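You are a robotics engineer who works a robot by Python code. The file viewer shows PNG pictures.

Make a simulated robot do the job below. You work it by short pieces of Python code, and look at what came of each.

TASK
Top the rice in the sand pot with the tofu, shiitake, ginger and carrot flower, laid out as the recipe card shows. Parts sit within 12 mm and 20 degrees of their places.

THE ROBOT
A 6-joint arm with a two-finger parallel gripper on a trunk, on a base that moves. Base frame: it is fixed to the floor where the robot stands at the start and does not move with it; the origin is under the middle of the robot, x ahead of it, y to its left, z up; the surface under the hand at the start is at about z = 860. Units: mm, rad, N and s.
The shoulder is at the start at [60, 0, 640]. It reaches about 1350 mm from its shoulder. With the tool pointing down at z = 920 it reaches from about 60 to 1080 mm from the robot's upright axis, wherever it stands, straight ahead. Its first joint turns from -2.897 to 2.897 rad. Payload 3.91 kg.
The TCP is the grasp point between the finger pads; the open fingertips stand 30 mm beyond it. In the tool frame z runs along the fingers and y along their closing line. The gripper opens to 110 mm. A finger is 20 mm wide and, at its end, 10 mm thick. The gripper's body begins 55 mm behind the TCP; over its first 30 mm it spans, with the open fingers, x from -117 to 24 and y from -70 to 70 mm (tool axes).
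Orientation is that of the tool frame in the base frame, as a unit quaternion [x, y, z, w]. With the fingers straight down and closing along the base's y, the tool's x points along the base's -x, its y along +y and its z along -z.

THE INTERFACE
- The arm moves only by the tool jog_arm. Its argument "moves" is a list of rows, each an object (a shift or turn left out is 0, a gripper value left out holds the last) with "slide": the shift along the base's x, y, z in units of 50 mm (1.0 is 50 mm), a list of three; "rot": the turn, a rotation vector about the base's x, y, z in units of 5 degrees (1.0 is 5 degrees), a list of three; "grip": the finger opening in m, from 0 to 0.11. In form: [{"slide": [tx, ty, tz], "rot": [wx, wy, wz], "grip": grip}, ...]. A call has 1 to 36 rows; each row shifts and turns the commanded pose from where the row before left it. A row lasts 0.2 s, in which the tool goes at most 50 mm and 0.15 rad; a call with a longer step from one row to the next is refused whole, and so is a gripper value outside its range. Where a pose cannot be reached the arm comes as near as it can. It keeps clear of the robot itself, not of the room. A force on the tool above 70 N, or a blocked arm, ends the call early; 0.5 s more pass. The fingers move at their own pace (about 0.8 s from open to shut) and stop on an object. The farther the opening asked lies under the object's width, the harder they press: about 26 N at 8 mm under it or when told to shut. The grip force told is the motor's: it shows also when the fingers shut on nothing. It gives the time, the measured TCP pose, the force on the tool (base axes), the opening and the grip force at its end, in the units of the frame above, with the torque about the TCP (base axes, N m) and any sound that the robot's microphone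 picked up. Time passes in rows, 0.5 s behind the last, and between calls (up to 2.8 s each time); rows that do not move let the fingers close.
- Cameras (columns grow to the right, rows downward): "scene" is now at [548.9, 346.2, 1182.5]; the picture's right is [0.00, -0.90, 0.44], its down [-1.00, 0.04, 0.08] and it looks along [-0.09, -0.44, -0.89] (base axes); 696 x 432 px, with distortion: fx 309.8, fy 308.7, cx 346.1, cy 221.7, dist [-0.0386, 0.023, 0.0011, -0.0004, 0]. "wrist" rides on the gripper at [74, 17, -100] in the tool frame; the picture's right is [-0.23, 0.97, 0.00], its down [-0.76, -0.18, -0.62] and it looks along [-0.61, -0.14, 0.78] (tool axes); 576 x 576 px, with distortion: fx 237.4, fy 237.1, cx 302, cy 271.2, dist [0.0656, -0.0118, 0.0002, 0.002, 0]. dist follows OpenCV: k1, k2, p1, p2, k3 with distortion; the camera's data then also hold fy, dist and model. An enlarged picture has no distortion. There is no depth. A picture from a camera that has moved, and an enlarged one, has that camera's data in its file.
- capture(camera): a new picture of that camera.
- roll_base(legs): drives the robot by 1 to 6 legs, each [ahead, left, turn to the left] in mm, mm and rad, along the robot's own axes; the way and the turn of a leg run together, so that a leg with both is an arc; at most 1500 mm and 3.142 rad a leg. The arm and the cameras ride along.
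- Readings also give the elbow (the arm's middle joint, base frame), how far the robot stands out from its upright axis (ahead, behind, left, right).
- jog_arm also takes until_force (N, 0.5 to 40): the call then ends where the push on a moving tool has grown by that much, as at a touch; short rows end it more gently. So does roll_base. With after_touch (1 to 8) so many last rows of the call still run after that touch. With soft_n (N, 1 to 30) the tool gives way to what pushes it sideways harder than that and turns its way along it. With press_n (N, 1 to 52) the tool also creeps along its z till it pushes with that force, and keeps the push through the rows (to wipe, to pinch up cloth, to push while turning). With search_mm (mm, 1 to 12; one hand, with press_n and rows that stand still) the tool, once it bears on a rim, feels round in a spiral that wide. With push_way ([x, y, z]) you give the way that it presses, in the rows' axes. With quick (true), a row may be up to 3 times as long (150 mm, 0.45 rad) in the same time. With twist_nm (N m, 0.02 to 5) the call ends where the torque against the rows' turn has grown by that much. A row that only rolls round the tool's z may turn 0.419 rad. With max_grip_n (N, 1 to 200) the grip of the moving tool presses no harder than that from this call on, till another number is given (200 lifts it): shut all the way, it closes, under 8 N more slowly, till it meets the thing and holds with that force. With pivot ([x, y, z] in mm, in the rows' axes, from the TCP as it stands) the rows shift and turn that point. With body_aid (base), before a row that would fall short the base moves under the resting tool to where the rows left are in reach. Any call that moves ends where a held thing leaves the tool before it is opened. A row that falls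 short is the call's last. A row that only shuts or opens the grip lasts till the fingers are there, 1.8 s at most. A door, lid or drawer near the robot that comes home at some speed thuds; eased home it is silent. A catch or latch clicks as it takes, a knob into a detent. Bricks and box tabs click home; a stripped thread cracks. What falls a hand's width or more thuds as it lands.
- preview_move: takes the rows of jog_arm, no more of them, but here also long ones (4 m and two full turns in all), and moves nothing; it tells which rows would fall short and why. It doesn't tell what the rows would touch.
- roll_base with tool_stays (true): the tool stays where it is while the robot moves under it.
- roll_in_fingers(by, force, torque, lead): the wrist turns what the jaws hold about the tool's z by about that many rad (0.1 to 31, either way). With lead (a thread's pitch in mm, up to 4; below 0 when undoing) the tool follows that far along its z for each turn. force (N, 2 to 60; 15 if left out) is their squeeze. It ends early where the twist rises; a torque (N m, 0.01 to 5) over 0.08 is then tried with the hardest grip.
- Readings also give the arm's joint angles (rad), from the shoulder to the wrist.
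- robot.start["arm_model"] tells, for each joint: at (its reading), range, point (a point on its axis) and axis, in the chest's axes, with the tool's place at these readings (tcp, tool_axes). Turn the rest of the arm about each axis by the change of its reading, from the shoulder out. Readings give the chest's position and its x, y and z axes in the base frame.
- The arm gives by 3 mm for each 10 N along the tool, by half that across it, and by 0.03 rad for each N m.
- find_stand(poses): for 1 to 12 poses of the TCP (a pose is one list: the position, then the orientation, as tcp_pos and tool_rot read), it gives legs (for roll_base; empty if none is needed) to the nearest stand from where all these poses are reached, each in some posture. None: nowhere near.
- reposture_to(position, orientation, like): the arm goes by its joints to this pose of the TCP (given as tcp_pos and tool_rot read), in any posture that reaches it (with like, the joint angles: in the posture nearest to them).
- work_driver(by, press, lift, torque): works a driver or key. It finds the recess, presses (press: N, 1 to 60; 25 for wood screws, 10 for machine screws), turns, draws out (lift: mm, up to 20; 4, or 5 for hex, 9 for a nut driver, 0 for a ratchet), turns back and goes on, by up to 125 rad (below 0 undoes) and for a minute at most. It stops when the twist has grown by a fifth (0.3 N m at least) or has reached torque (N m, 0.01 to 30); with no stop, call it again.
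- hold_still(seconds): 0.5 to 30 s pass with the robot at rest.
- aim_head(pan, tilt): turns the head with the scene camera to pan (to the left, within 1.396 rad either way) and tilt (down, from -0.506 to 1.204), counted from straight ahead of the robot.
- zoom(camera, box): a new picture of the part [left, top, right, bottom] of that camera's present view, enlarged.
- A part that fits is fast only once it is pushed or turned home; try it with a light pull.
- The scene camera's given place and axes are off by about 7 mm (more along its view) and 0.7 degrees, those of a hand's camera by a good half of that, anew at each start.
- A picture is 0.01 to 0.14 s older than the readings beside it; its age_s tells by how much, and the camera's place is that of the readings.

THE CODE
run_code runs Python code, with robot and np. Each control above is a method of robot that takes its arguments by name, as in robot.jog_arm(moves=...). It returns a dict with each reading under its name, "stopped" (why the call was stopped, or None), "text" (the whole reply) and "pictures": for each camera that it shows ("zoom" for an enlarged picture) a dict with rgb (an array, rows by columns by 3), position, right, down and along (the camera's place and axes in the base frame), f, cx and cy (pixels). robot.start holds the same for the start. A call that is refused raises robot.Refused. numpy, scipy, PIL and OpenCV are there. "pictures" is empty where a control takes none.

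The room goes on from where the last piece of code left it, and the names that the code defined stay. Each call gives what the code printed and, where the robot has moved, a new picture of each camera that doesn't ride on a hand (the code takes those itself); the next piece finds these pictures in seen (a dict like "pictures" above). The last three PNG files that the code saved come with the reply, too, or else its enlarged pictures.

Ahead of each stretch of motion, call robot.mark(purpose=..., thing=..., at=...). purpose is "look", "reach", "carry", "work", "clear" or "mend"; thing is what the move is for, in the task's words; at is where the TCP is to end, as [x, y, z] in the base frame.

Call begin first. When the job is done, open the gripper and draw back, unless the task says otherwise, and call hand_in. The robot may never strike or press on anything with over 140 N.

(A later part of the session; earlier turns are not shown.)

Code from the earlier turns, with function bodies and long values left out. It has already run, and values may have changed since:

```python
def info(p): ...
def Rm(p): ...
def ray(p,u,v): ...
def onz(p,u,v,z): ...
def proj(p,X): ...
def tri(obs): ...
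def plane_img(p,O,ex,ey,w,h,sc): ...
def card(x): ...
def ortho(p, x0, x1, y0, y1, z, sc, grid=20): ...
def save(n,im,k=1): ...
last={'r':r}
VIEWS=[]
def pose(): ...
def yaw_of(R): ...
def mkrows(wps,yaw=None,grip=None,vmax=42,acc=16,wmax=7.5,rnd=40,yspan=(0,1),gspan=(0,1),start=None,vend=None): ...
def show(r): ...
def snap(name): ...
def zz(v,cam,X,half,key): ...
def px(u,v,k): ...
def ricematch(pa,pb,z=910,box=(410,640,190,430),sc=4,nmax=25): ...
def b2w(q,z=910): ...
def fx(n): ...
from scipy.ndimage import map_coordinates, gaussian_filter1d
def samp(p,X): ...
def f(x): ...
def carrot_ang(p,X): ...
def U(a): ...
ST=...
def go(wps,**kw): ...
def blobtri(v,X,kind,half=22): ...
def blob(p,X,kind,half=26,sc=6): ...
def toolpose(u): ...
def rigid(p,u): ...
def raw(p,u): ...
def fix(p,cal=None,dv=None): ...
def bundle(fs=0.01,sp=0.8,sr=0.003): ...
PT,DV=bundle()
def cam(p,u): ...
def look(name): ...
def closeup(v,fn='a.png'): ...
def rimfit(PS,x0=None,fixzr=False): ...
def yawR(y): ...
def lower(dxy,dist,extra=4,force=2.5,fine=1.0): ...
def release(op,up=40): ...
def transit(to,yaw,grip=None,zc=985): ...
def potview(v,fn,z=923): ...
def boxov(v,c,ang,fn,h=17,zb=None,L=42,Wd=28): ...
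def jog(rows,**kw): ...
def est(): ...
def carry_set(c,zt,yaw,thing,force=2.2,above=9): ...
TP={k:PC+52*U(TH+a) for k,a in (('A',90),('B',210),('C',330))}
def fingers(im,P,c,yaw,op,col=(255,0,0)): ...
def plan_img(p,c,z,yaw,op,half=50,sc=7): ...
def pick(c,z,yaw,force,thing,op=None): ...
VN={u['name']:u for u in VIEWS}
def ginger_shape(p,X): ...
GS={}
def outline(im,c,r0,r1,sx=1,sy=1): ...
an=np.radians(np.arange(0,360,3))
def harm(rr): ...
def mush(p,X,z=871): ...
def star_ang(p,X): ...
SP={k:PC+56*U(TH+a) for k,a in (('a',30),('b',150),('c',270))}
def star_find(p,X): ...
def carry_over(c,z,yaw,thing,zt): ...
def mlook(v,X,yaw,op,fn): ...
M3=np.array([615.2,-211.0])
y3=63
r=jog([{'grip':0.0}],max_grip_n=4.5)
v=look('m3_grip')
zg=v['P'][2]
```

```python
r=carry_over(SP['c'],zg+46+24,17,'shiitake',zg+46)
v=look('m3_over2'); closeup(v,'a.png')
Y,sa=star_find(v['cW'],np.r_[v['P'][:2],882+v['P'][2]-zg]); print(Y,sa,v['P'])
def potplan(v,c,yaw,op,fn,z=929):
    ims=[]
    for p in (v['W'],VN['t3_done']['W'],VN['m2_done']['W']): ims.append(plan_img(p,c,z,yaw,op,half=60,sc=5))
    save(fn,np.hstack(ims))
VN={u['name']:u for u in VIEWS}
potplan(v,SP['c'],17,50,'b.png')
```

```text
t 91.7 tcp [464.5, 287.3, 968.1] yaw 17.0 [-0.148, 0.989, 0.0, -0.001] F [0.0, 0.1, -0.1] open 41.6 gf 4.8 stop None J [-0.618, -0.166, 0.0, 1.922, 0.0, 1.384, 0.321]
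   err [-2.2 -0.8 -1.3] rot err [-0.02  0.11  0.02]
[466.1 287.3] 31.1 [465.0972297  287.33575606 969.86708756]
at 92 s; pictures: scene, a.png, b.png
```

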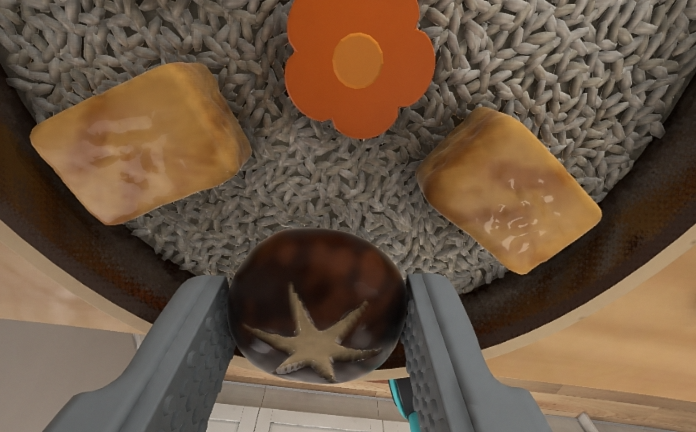

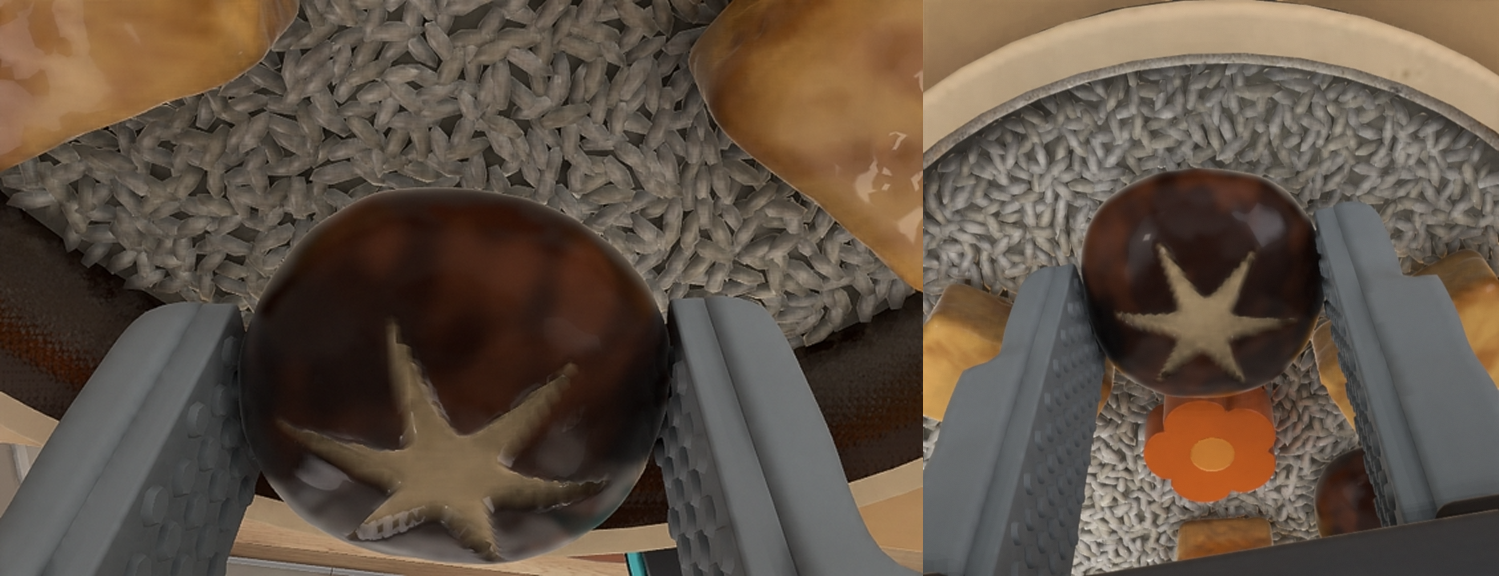

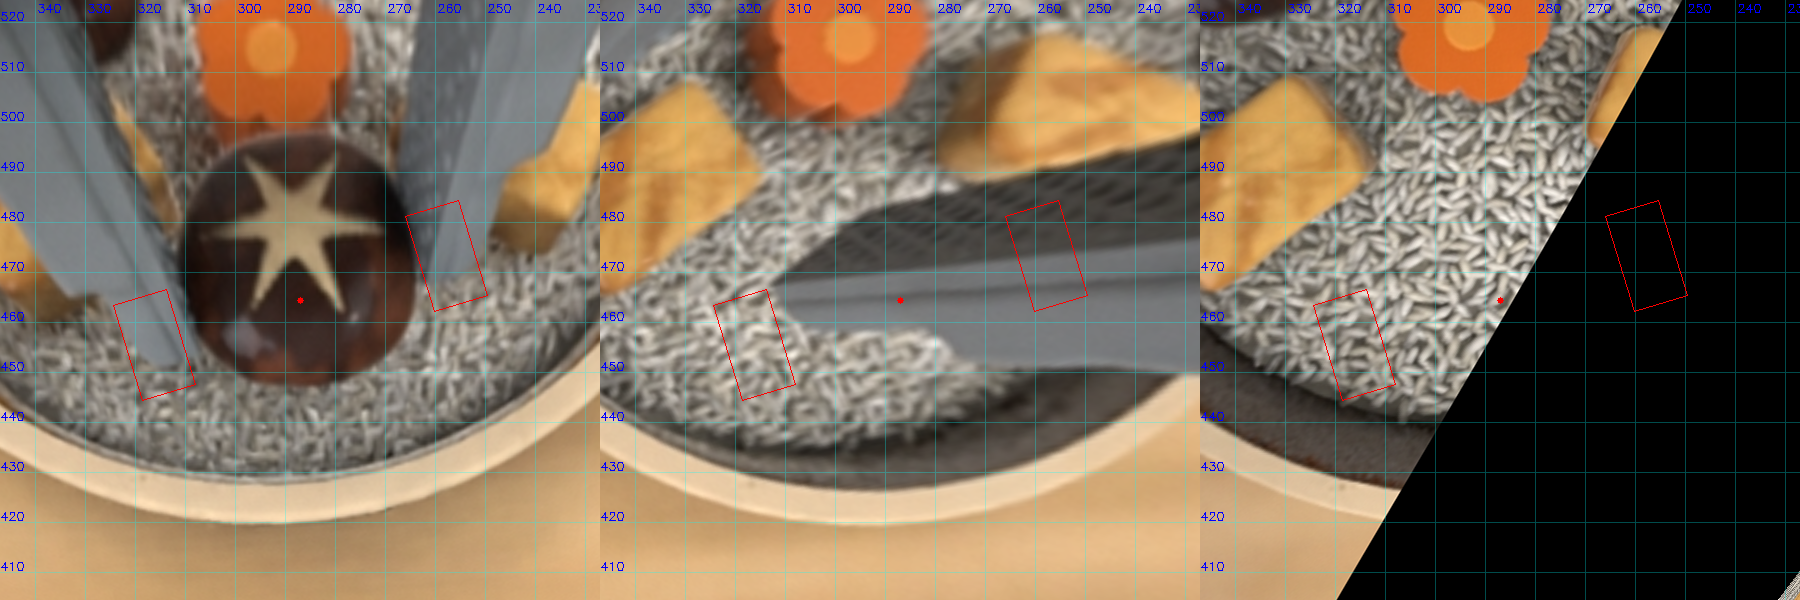

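```python
r=lower(SP['c']-np.array([465.5,287.3]),v['P'][2]-(zg+46),extra=4,force=2.0)
assert r['stopped'] and abs(r['tcp_pos'][2]-(zg+46))<2.5
release(49)
v=look('m3_done'); potview(v,'a.png',z=927)
M1=np.array([544.1,-52.0]); y1=39
robot.mark(purpose='reach',thing='shiitake',at=[M1[0],M1[1],898.5])
r=transit([M1[0],M1[1],942],y1,grip=53)
v=look('m1_over')
Y=mlook(v,M1,y1,53,'b.png'); save('c.png',v['wrist']['rgb'],1.5)
```

```text
t 94.3 tcp [464.7, 287.3, 946.4] yaw 17.0 [-0.148, 0.989, -0.001, 0.0] F [0.1, 0.0, -0.4] open 41.6 gf 4.4 stop stopped in row 10: the force on the tool changed by as much as was asked; the commanded pose now lies on the row's line, as far along as the tool got J [-0.62, -0.161, 0.0, 1.962, -0.002, 1.34, 0.323]
   err [-1.1 -0.7  0.3] rot err [-0.11 -0.02  0.02]
t 96.0 tcp [464.2, 286.7, 986.8] yaw 17.0 [-0.148, 0.989, -0.001, -0.001] F [1.0, -0.6, -0.1] open 48.5 gf 0.0 stop None J [-0.62, -0.168, 0.0, 1.895, -0.002, 1.415, 0.323]
   err [-1.6 -1.3  0.7] rot err [-0.13  0.1   0.02]
t 99.5 tcp [543.6, -51.2, 942.8] yaw 38.9 [-0.333, 0.943, -0.001, 0.001] F [-0.9, 0.5, 0.6] open 53.5 gf 0.0 stop None J [0.106, -0.178, 0.0, 1.984, 0.0, 1.33, -0.785]
   err [-2.5 -0.2  1. ] rot err [-0.07 -0.15 -0.1 ]
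[544.1 -51.5] star 17.3 22.6 {2: (1.1, 13), 3: (1.2, 41), 4: (2.3, 65), 5: (1.1, 22)}
at 100 s; pictures: scene, a.png, b.png, c.png
```

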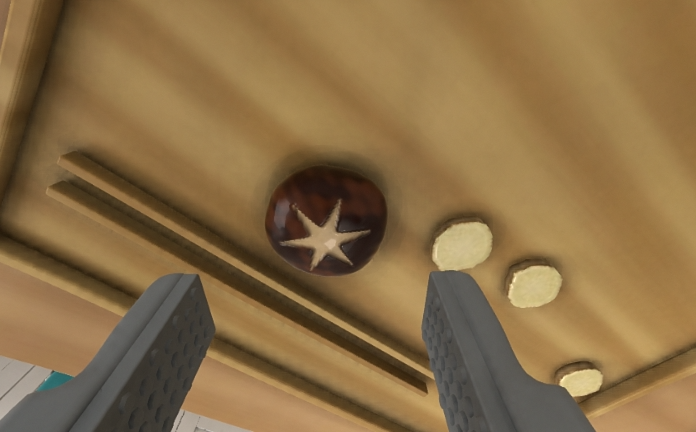

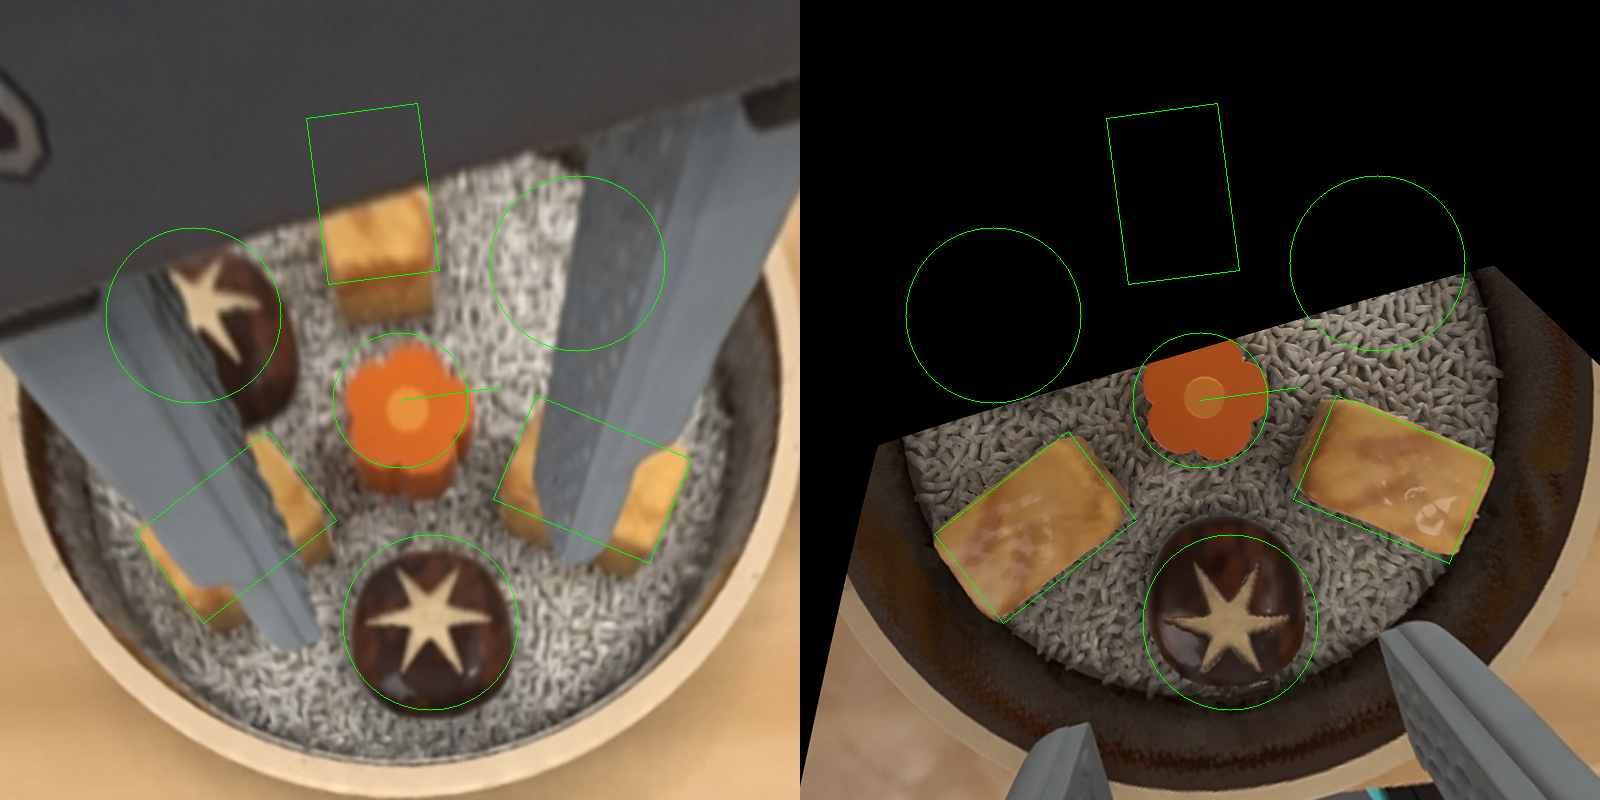

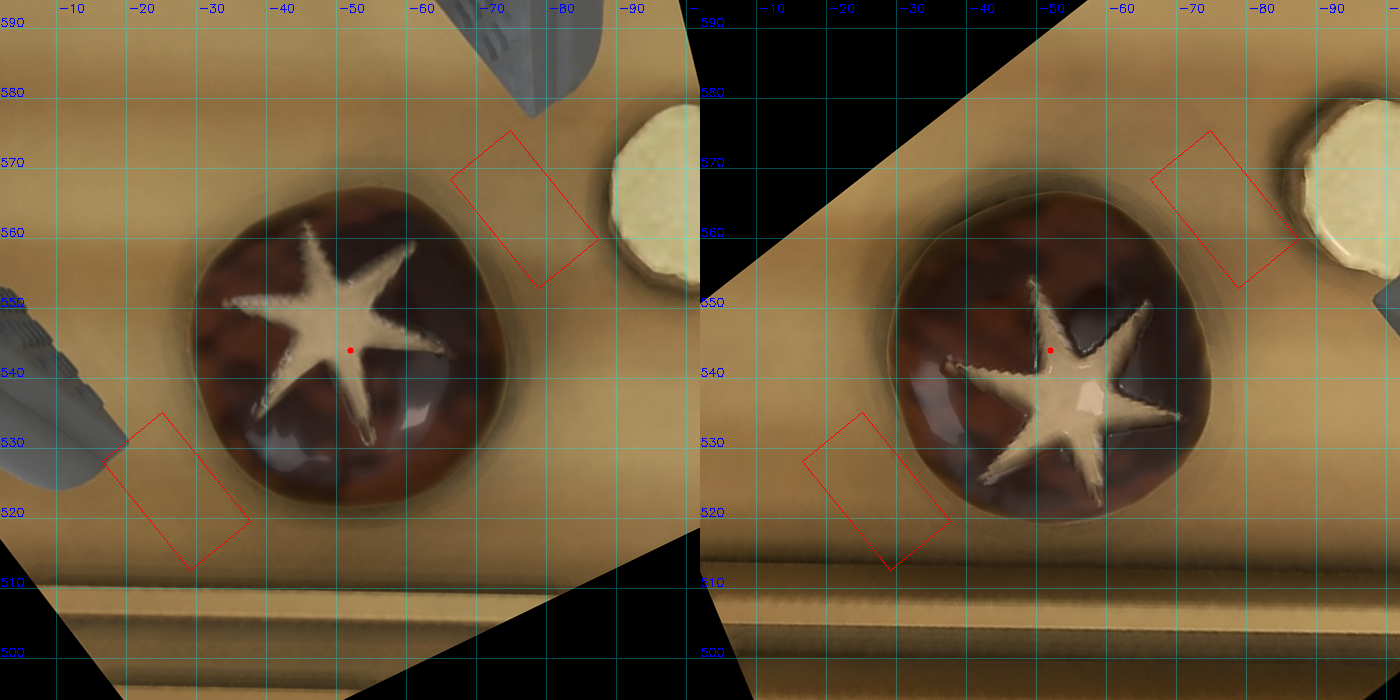

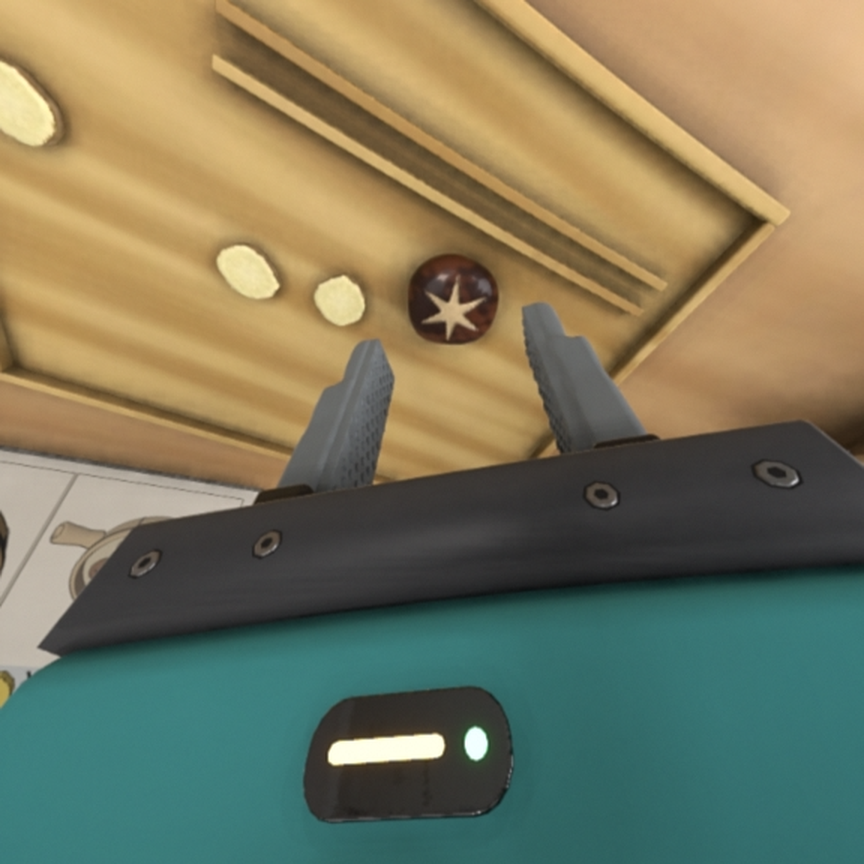

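```python
M1=np.array([544.2,-51.5])
r=pick(M1,899.0,39,4.5,'shiitake',op=49.5)
v=look('m1_grip'); closeup(v,'a.png'); zg=v['P'][2]
print(star_find(v['cW'],np.r_[M1,882]),v['P'])
assert 39<r['opening']<45
r=carry_over(SP['a'],zg+46+24,-58,'shiitake',zg+46)
v=look('m1_over2'); closeup(v,'b.png')
Y,sa=star_find(v['cW'],np.r_[v['P'][:2],882+v['P'][2]-zg]); print(Y,sa,v['P'])
potplan(v,SP['a'],-58,50,'c.png')
```

```text
t 101.0 tcp [545.5, -51.9, 897.2] yaw 38.9 [-0.333, 0.943, -0.001, 0.001] F [0.1, -0.7, -0.8] open 49.7 gf 0.1 stop None J [0.106, -0.161, 0.0, 2.051, 0.0, 1.246, -0.784]
   err [-0.8 -1.3 -1.5] rot err [-0.07 -0.15 -0.1 ]
t 101.8 tcp [545.9, -51.9, 897.0] yaw 38.9 [-0.333, 0.943, -0.001, 0.0] F [0.7, 0.0, 0.5] open 42.0 gf 4.3 stop None J [0.106, -0.161, 0.0, 2.049, 0.0, 1.248, -0.785]
   err [-0.4 -1.3 -1.7] rot err [-0.11 -0.04 -0.1 ]
(array([545.2, -52.5]), np.float64(18.2)) [546.20054541 -51.89738339 898.1868654 ]
t 107.1 tcp [554.4, 251.5, 967.3] yaw -57.9 [0.484, 0.875, -0.002, 0.001] F [-0.2, 0.9, -1.4] open 42.0 gf 4.4 stop None J [-0.473, -0.066, 0.0, 1.833, -0.005, 1.375, 1.485]
   err [-1.8  0.3 -0.8] rot err [-0.26  0.01  0.1 ]
[554.4 252.2] 40.8 [554.41210308 251.18599608 967.47220697]
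at 107 s; pictures: scene, a.png, b.png, c.png
```

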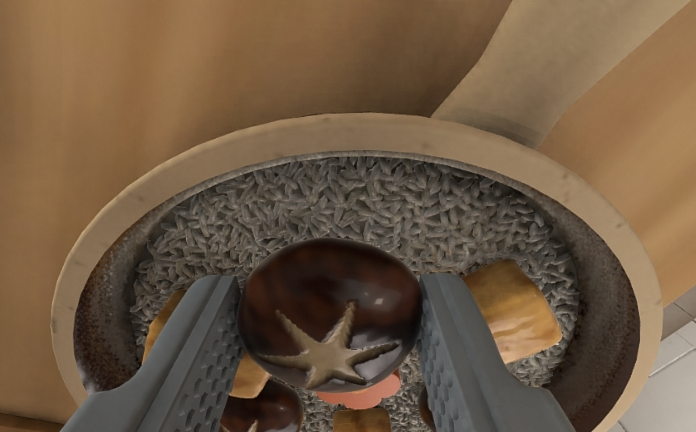

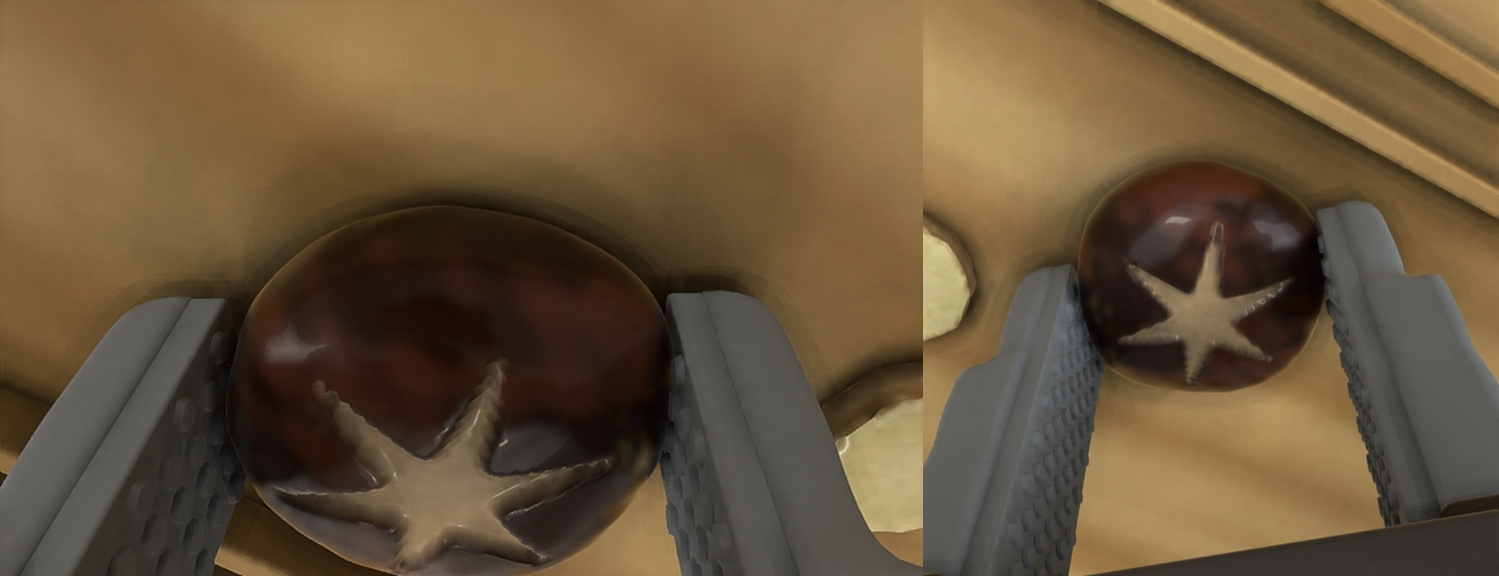

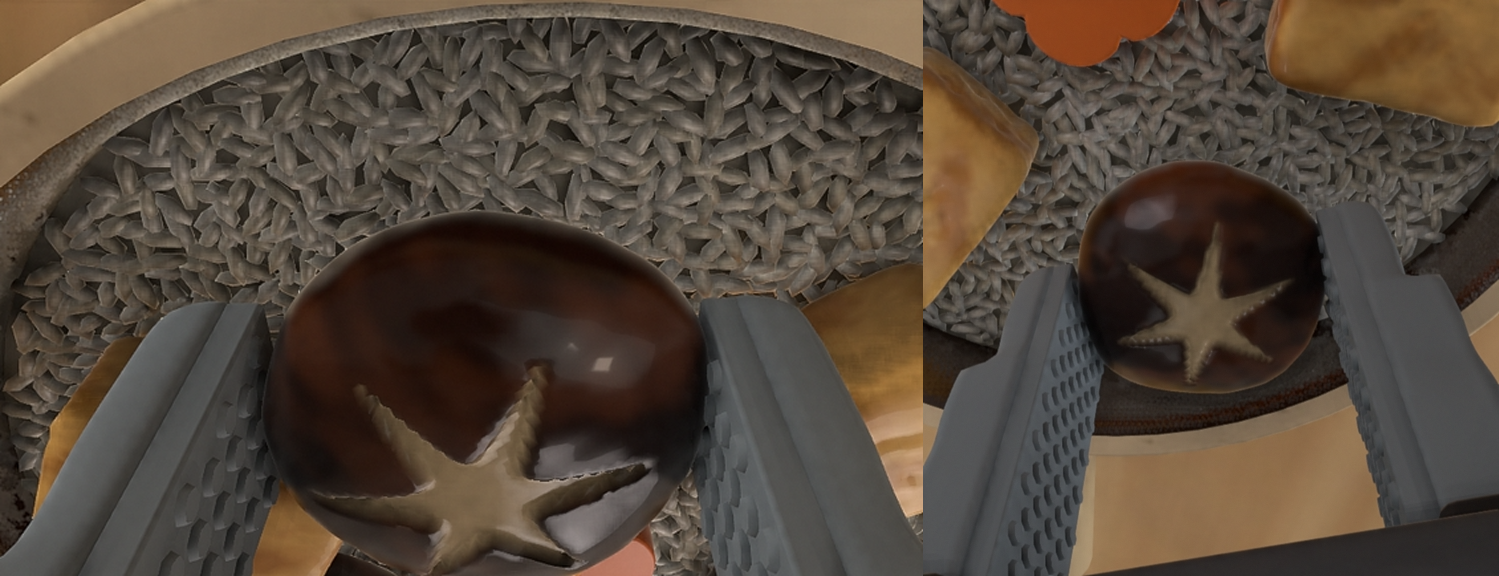

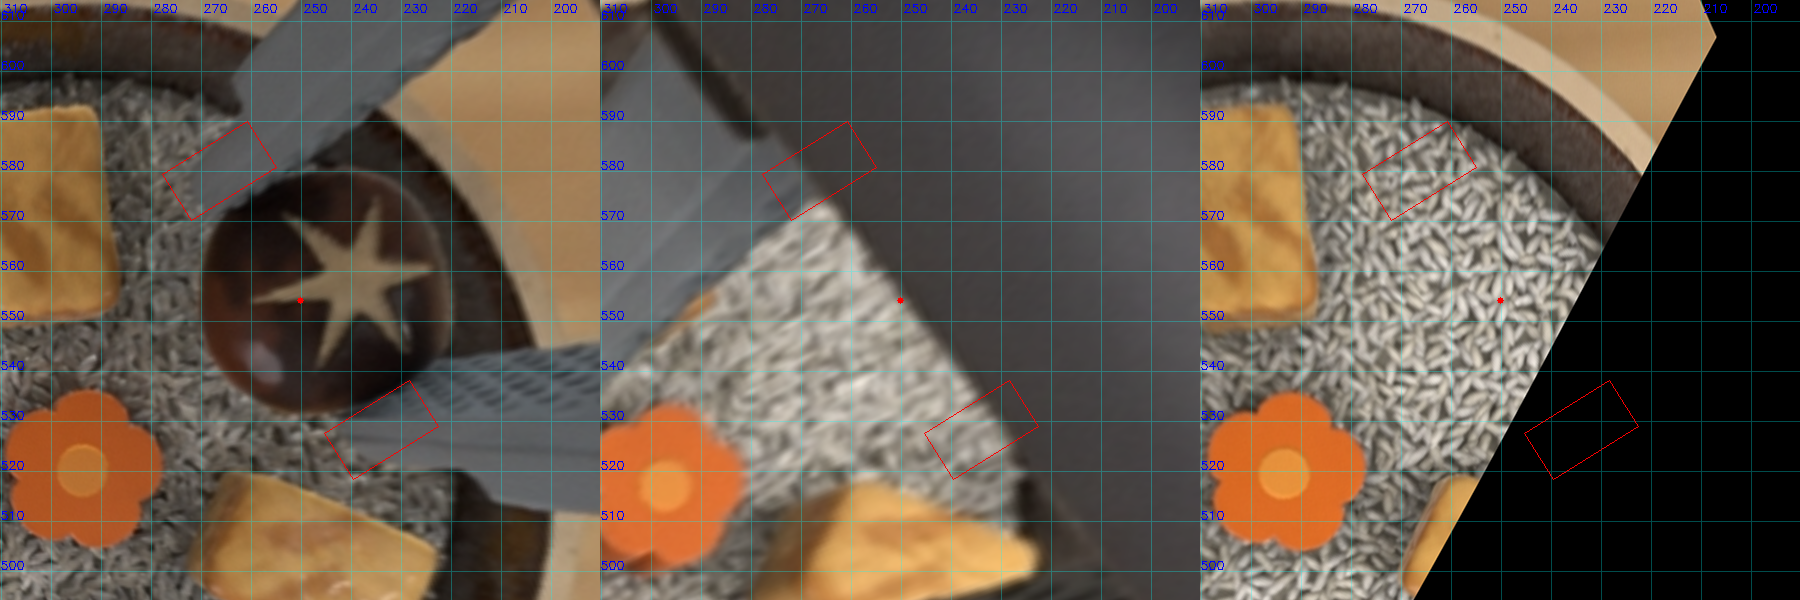

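```python
r=lower(SP['a']-np.array([554.4,251.9]),v['P'][2]-(zg+46),extra=4,force=2.0)
assert r['stopped'] and abs(r['tcp_pos'][2]-(zg+46))<2.5
release(50)
v=look('m1_done'); potview(v,'a.png',z=929)
rr=gaussian_filter1d(GS['G1'],1,mode='wrap'); pts=np.c_[rr*np.cos(an),rr*np.sin(an)]
print([(a,round(float(np.ptp(pts@U(a))),1)) for a in range(0,180,10)])
VN={u['name']:u for u in VIEWS}
for k in ('G1','G2','G3'):
    for n in ('m3_over','m1_over','m1_grip'):
        Y,im=blob(VN[n]['W'],PT[k],'ginger')
        if Y is not None: print(k,n,Y.round(1))
```

```text
t 109.5 tcp [554.9, 249.9, 944.3] yaw -57.9 [0.484, 0.875, -0.002, 0.001] F [-0.3, -0.2, 0.1] open 42.0 gf 4.3 stop stopped in row 10: the force on the tool changed by as much as was asked; the commanded pose now lies on the row's line, as far along as the tool got J [-0.471, -0.061, 0.0, 1.869, -0.005, 1.333, 1.482]
   err [-1.1  0.4  0.3] rot err [-0.26  0.01  0.1 ]
t 112.0 tcp [555.6, 247.9, 983.9] yaw -57.9 [0.484, 0.875, -0.002, 0.0] F [0.1, -0.6, 0.4] open 50.0 gf 0.1 stop None J [-0.469, -0.072, 0.0, 1.805, -0.005, 1.407, 1.48]
   err [-0.4 -1.6 -0.1] rot err [-0.2   0.11  0.1 ]
[(0, 25.3), (10, 25.3), (20, 24.8), (30, 23.8), (40, 22.5), (50, 22.0), (60, 22.4), (70, 22.6), (80, 22.6), (90, 22.8), (100, 23.4), (110, 23.5), (120, 23.5), (130, 23.5), (140, 23.5), (150, 24.2), (160, 24.4), (170, 24.8)]
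G1 m3_over [ 569.7 -105.2  869.9]
G1 m1_over [ 567.1 -100.7  869.9]
G1 m1_grip [ 568.3 -101.1  869.9]
G2 m3_over [ 572.8 -140.4  869.8]
G2 m1_over [ 572.5 -141.   869.8]
G2 m1_grip [ 573.7 -141.1  869.8]
G3 m3_over [ 548.3 -217.5  869.9]
at 112 s; pictures: scene, a.png
```

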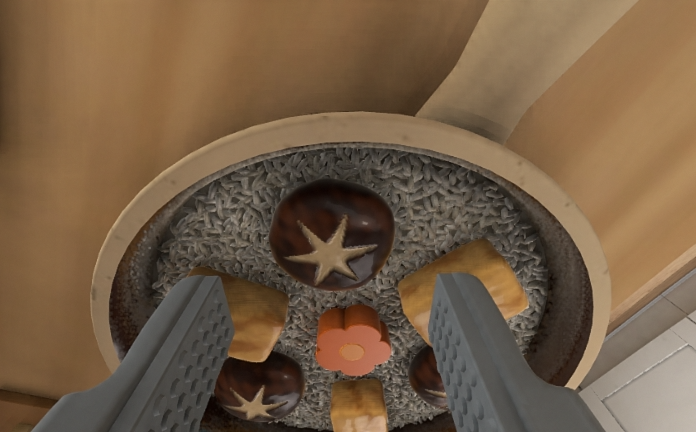

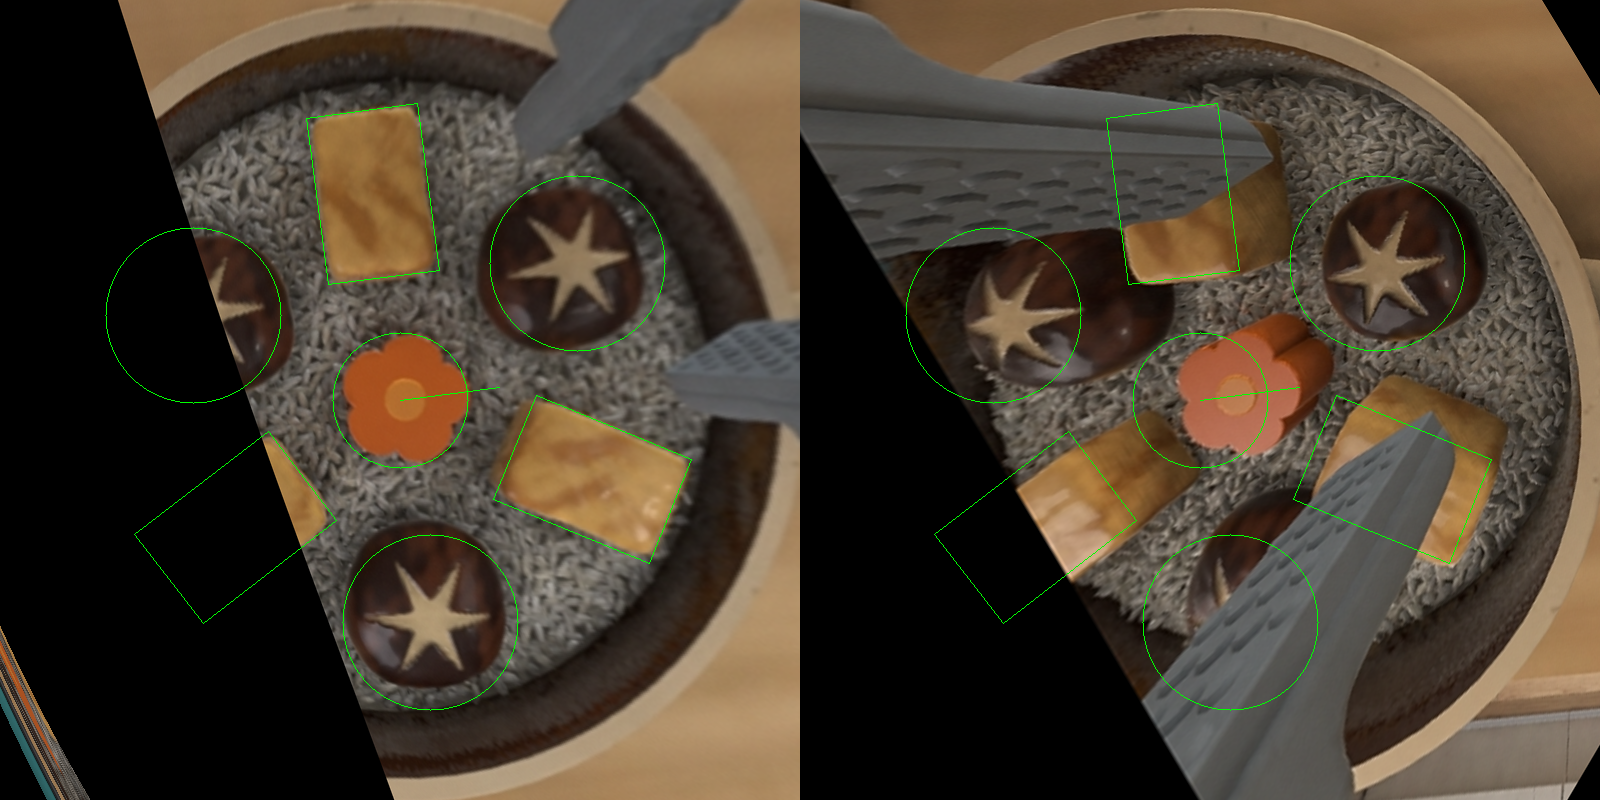

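```python
G1=np.array([567.5,-100.9])
robot.mark(purpose='reach',thing='ginger',at=[G1[0],G1[1],896.5])
r=transit([G1[0],G1[1],922],-40,grip=33)
v=look('g1_over')
def glook(v,X,yaw,op,fn):
    z=cam(zz(v,'wrist',[X[0],X[1],870],70,'tW'),v); v['tW']=z
    Y,rr=ginger_shape(z,[X[0],X[1],869.9]); m=3*np.argmax([np.dot(np.roll(GS['G1']-GS['G1'].mean(),i),rr) for i in range(120)])
    print(Y.round(1),'tip',(186+m)%360,rr.mean().round(2),GS['G1'].mean().round(2))
    zs=cam(zz(v,'scene',[X[0],X[1],870],100,'tS'),v)
    save(fn,np.hstack([plan_img(z,Y,869.9,yaw,op,40,9),plan_img(zs,Y,869.9,yaw,op,40,9)])); return Y
Y=glook(v,G1,-40,33,'b.png'); print(v['P'])
```

```text
t 115.7 tcp [567.0, -98.8, 922.1] yaw -40.2 [0.344, 0.939, -0.004, 0.001] F [-0.1, 0.6, 1.2] open 32.3 gf 0.1 stop None J [0.192, -0.119, 0.0, 1.965, -0.007, 1.292, 0.511]
   err [-1.9  1.2 -0.1] rot err [-0.47  0.05 -0.24]
[ 567.8 -100.7  869.9] tip 186 11.81 11.65
[ 567.58053775 -100.04215489  922.80207409]
at 116 s; pictures: scene, b.png
```

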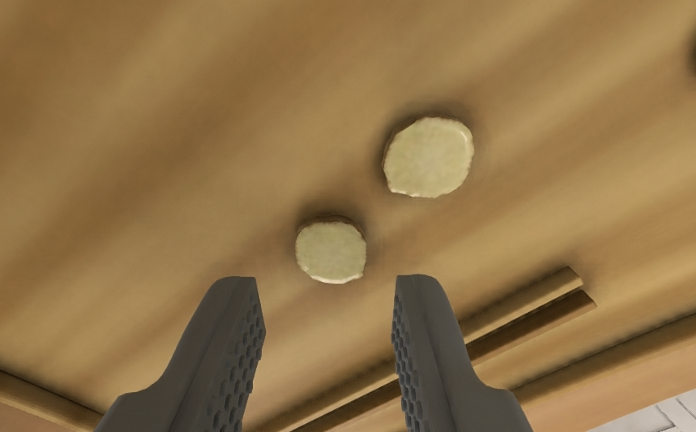

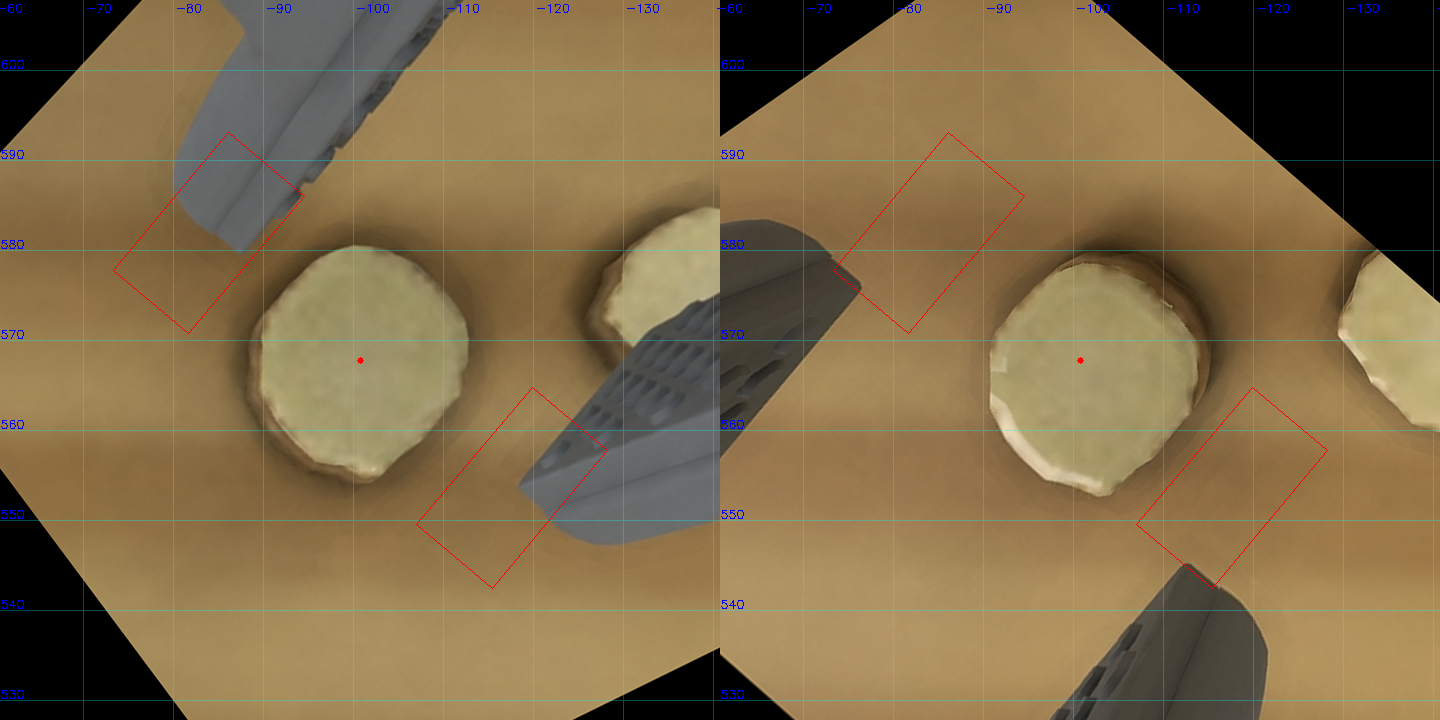

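```python
def gdown(v,Y,z=896.4):
    d=np.r_[Y[:2]-v['P'][:2],z-v['P'][2]]
    n=int(np.ceil((-d[2]-5)/4.8)); st=[(-d[2]-5)/n]*n+[3,1.3,0.7]
    rows=[{'slide':[d[0]/n/50*(i<n),d[1]/n/50*(i<n),-s/50]} for i,s in enumerate(st)]
    return jog(rows,until_force=3.0)
last['thing']='ginger'
robot.mark(purpose='reach',thing='ginger',at=[float(Y[0]),float(Y[1]),896.4])
r=gdown(v,Y)
v=look('g1_down'); closeup(v,'a.png'); print(v['P'])
print(blob(v['cW'],Y,'ginger')[0],blob(v['cS'],Y,'ginger')[0])
```

```text
t 117.7 tcp [567.8, -99.6, 895.5] yaw -40.2 [0.344, 0.939, -0.004, 0.0] F [-0.2, -0.1, 1.1] open 32.2 gf 0.1 stop None J [0.192, -0.108, 0.0, 2.005, -0.007, 1.243, 0.511]
   err [-1.4  1.1 -0.3] rot err [-0.43  0.16 -0.24]
[ 567.67098957 -100.49190608  896.26577608]
[ 563.70469784 -100.4891819   869.9       ] [ 564.77763714 -101.20250168  869.9       ]
at 118 s; pictures: scene, a.png
```

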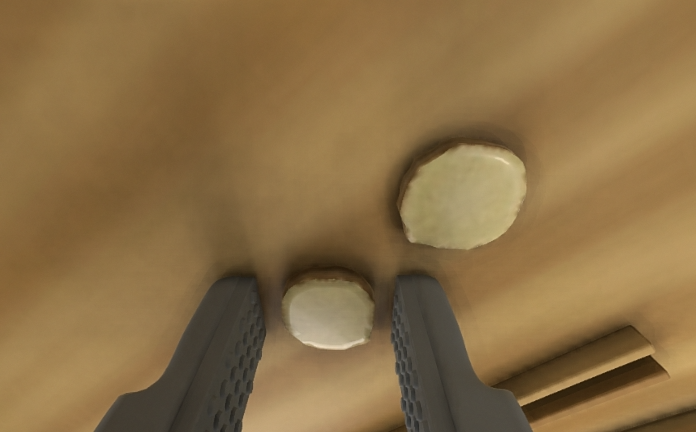

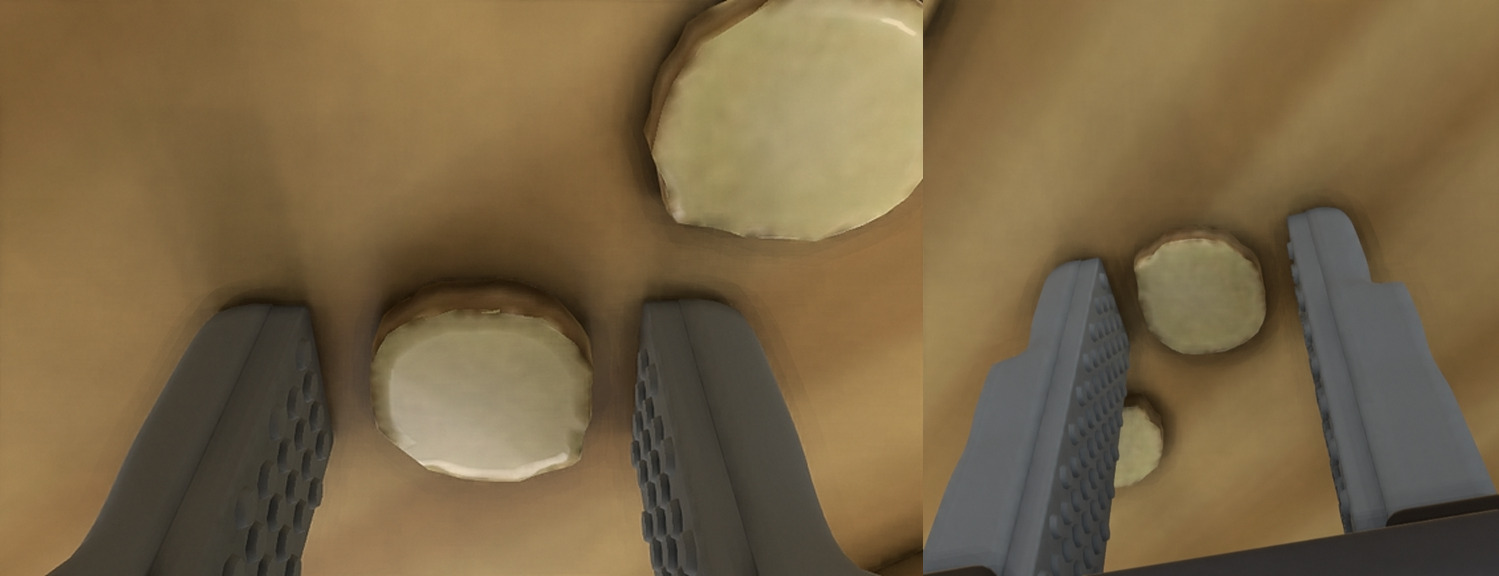

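```python
r=jog([{'grip':0.0}],max_grip_n=4.5)
v=look('g1_grip'); closeup(v,'a.png'); zg=v['P'][2]
assert 19<r['opening']<25
r=carry_over(TP['A'],zg+66+10,-38.4,'ginger',zg+66)
v=look('g1_over2'); closeup(v,'b.png')
Y,rr=ginger_shape(v['cW'],np.r_[v['P'][:2],869.9+v['P'][2]-zg]); print(Y,v['P'],zg)
potview(v,'c.png',z=930)
```

```text
t 118.6 tcp [567.6, -99.6, 895.5] yaw -40.2 [0.344, 0.939, -0.004, -0.001] F [0.8, 0.2, 0.3] open 24.1 gf 7.3 stop None J [0.192, -0.108, 0.0, 2.005, -0.007, 1.244, 0.51]
   err [-1.6  1.1 -0.3] rot err [-0.39  0.26 -0.24]
t 122.2 tcp [571.2, 302.4, 973.3] yaw -38.6 [0.331, 0.944, -0.002, 0.0] F [-0.8, 0.1, 0.1] open 23.8 gf 5.5 stop None J [-0.538, -0.002, 0.0, 1.752, -0.005, 1.391, 1.211]
   err [-2.   0.6  0.7] rot err [-0.22  0.08 -0.24]
[567.34942841 304.24727365 947.12234778] [571.6527866  301.97759485 973.51298149] 896.2906337064627
at 122 s; pictures: scene, a.png, b.png, c.png
```

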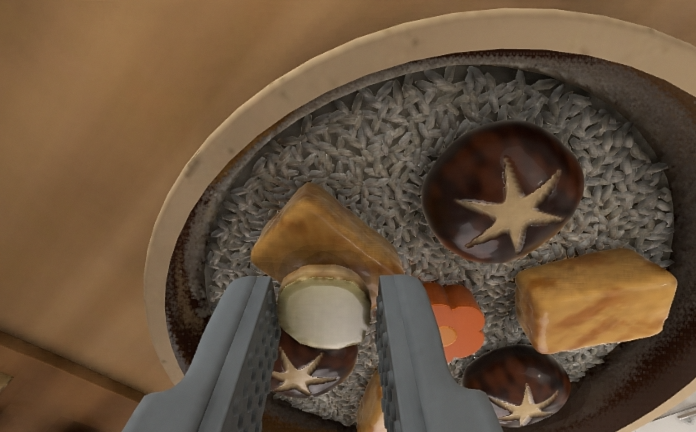

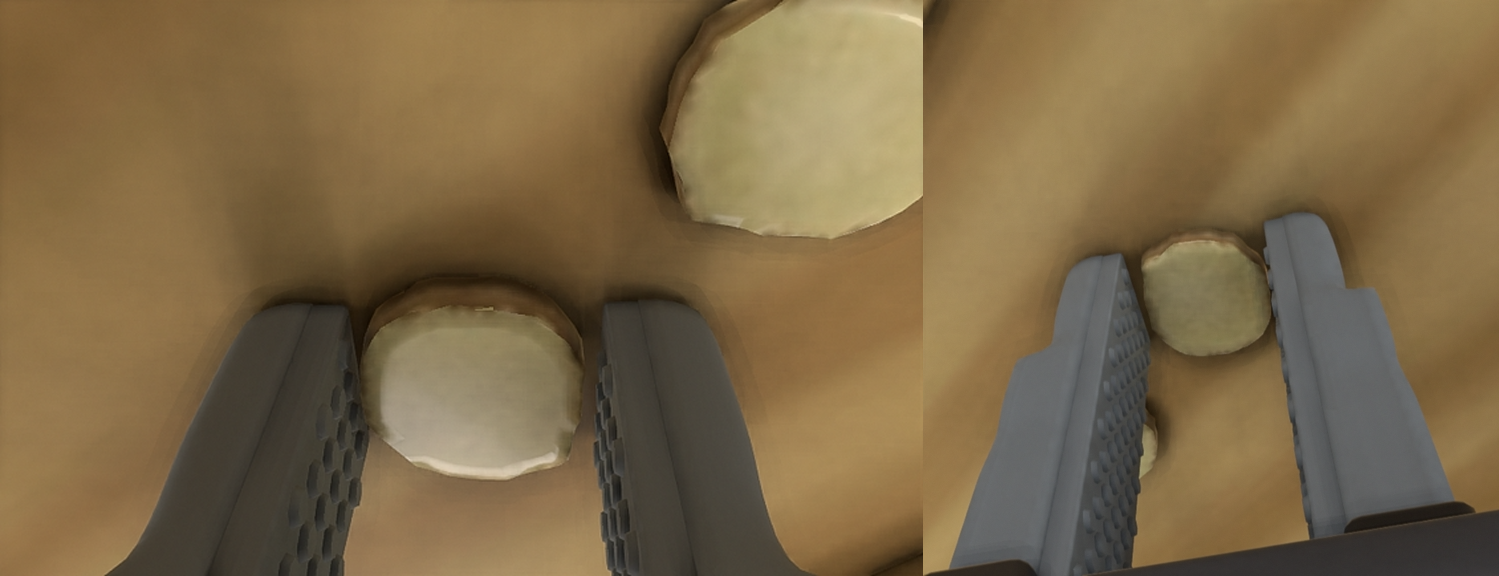

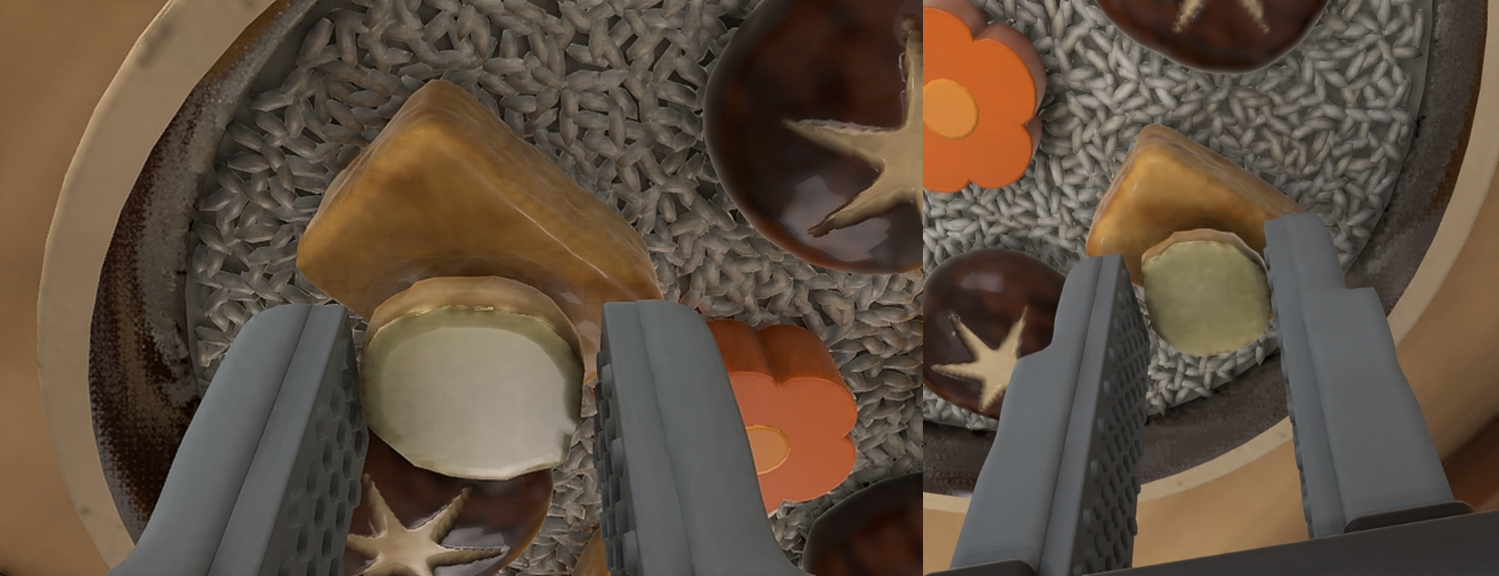

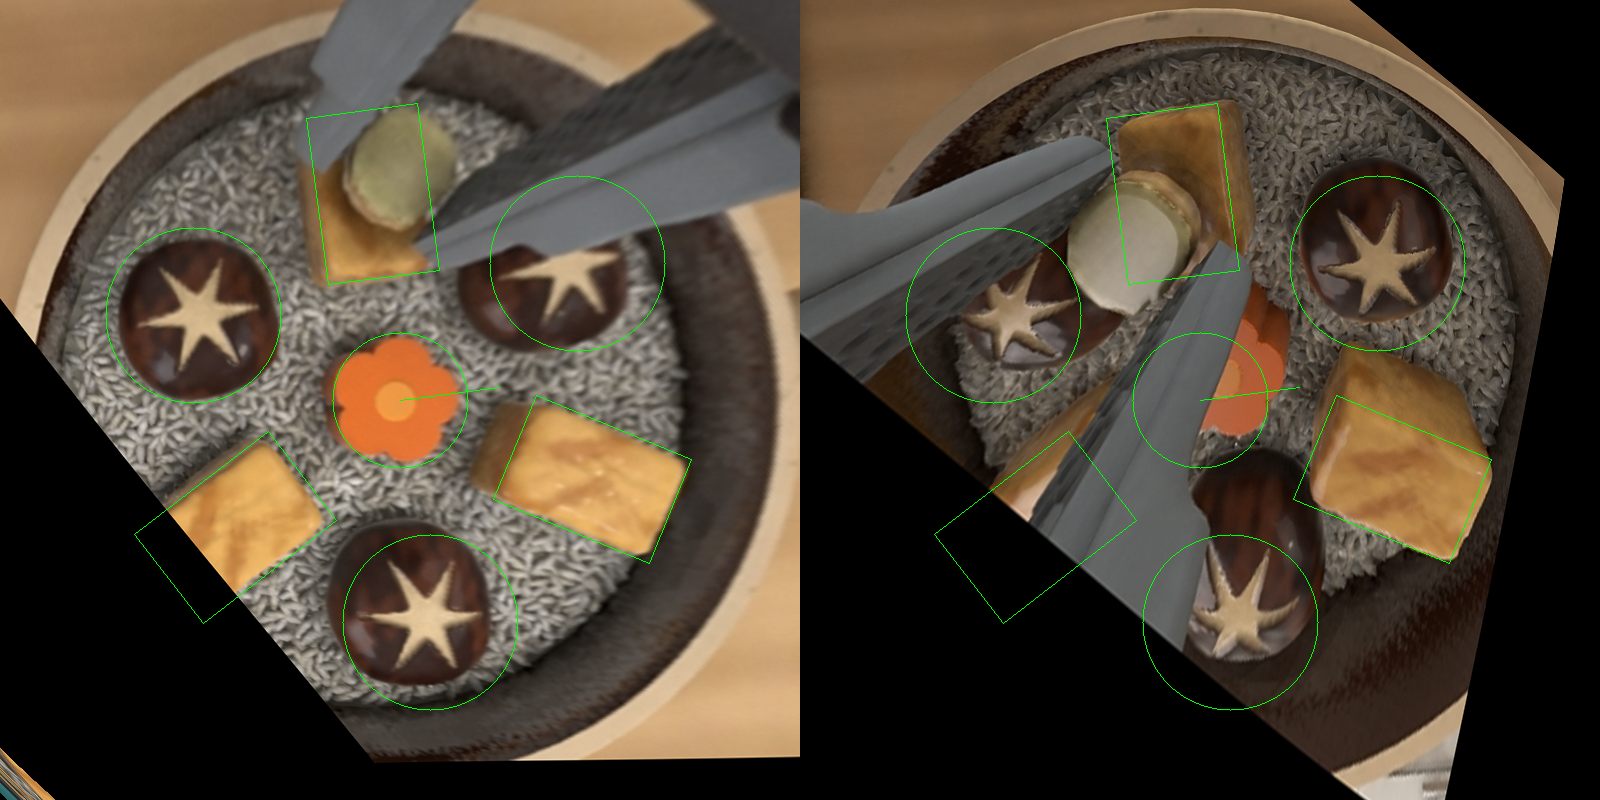

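```python
r=lower(TP['A']-v['P'][:2],v['P'][2]-(zg+66),extra=4,force=1.8,fine=0.8)
v=look('g1_set'); closeup(v,'a.png'); print(v['P'],v['P'][2]-zg)
```

```text
t 124.0 tcp [572.6, 304.4, 961.5] yaw -38.6 [0.331, 0.944, -0.002, 0.0] F [-1.3, 0.7, 0.4] open 23.8 gf 5.2 stop stopped in row 7: the force on the tool changed by as much as was asked; the commanded pose now lies on the row's line, as far along as the tool got J [-0.536, 0.002, 0.0, 1.768, -0.005, 1.372, 1.211]
   err [-0.6  3.1  0.3] rot err [-0.22  0.08 -0.24]
[572.61559658 303.24542937 962.15202129] 65.86138758237814
at 124 s; pictures: scene, a.png
```

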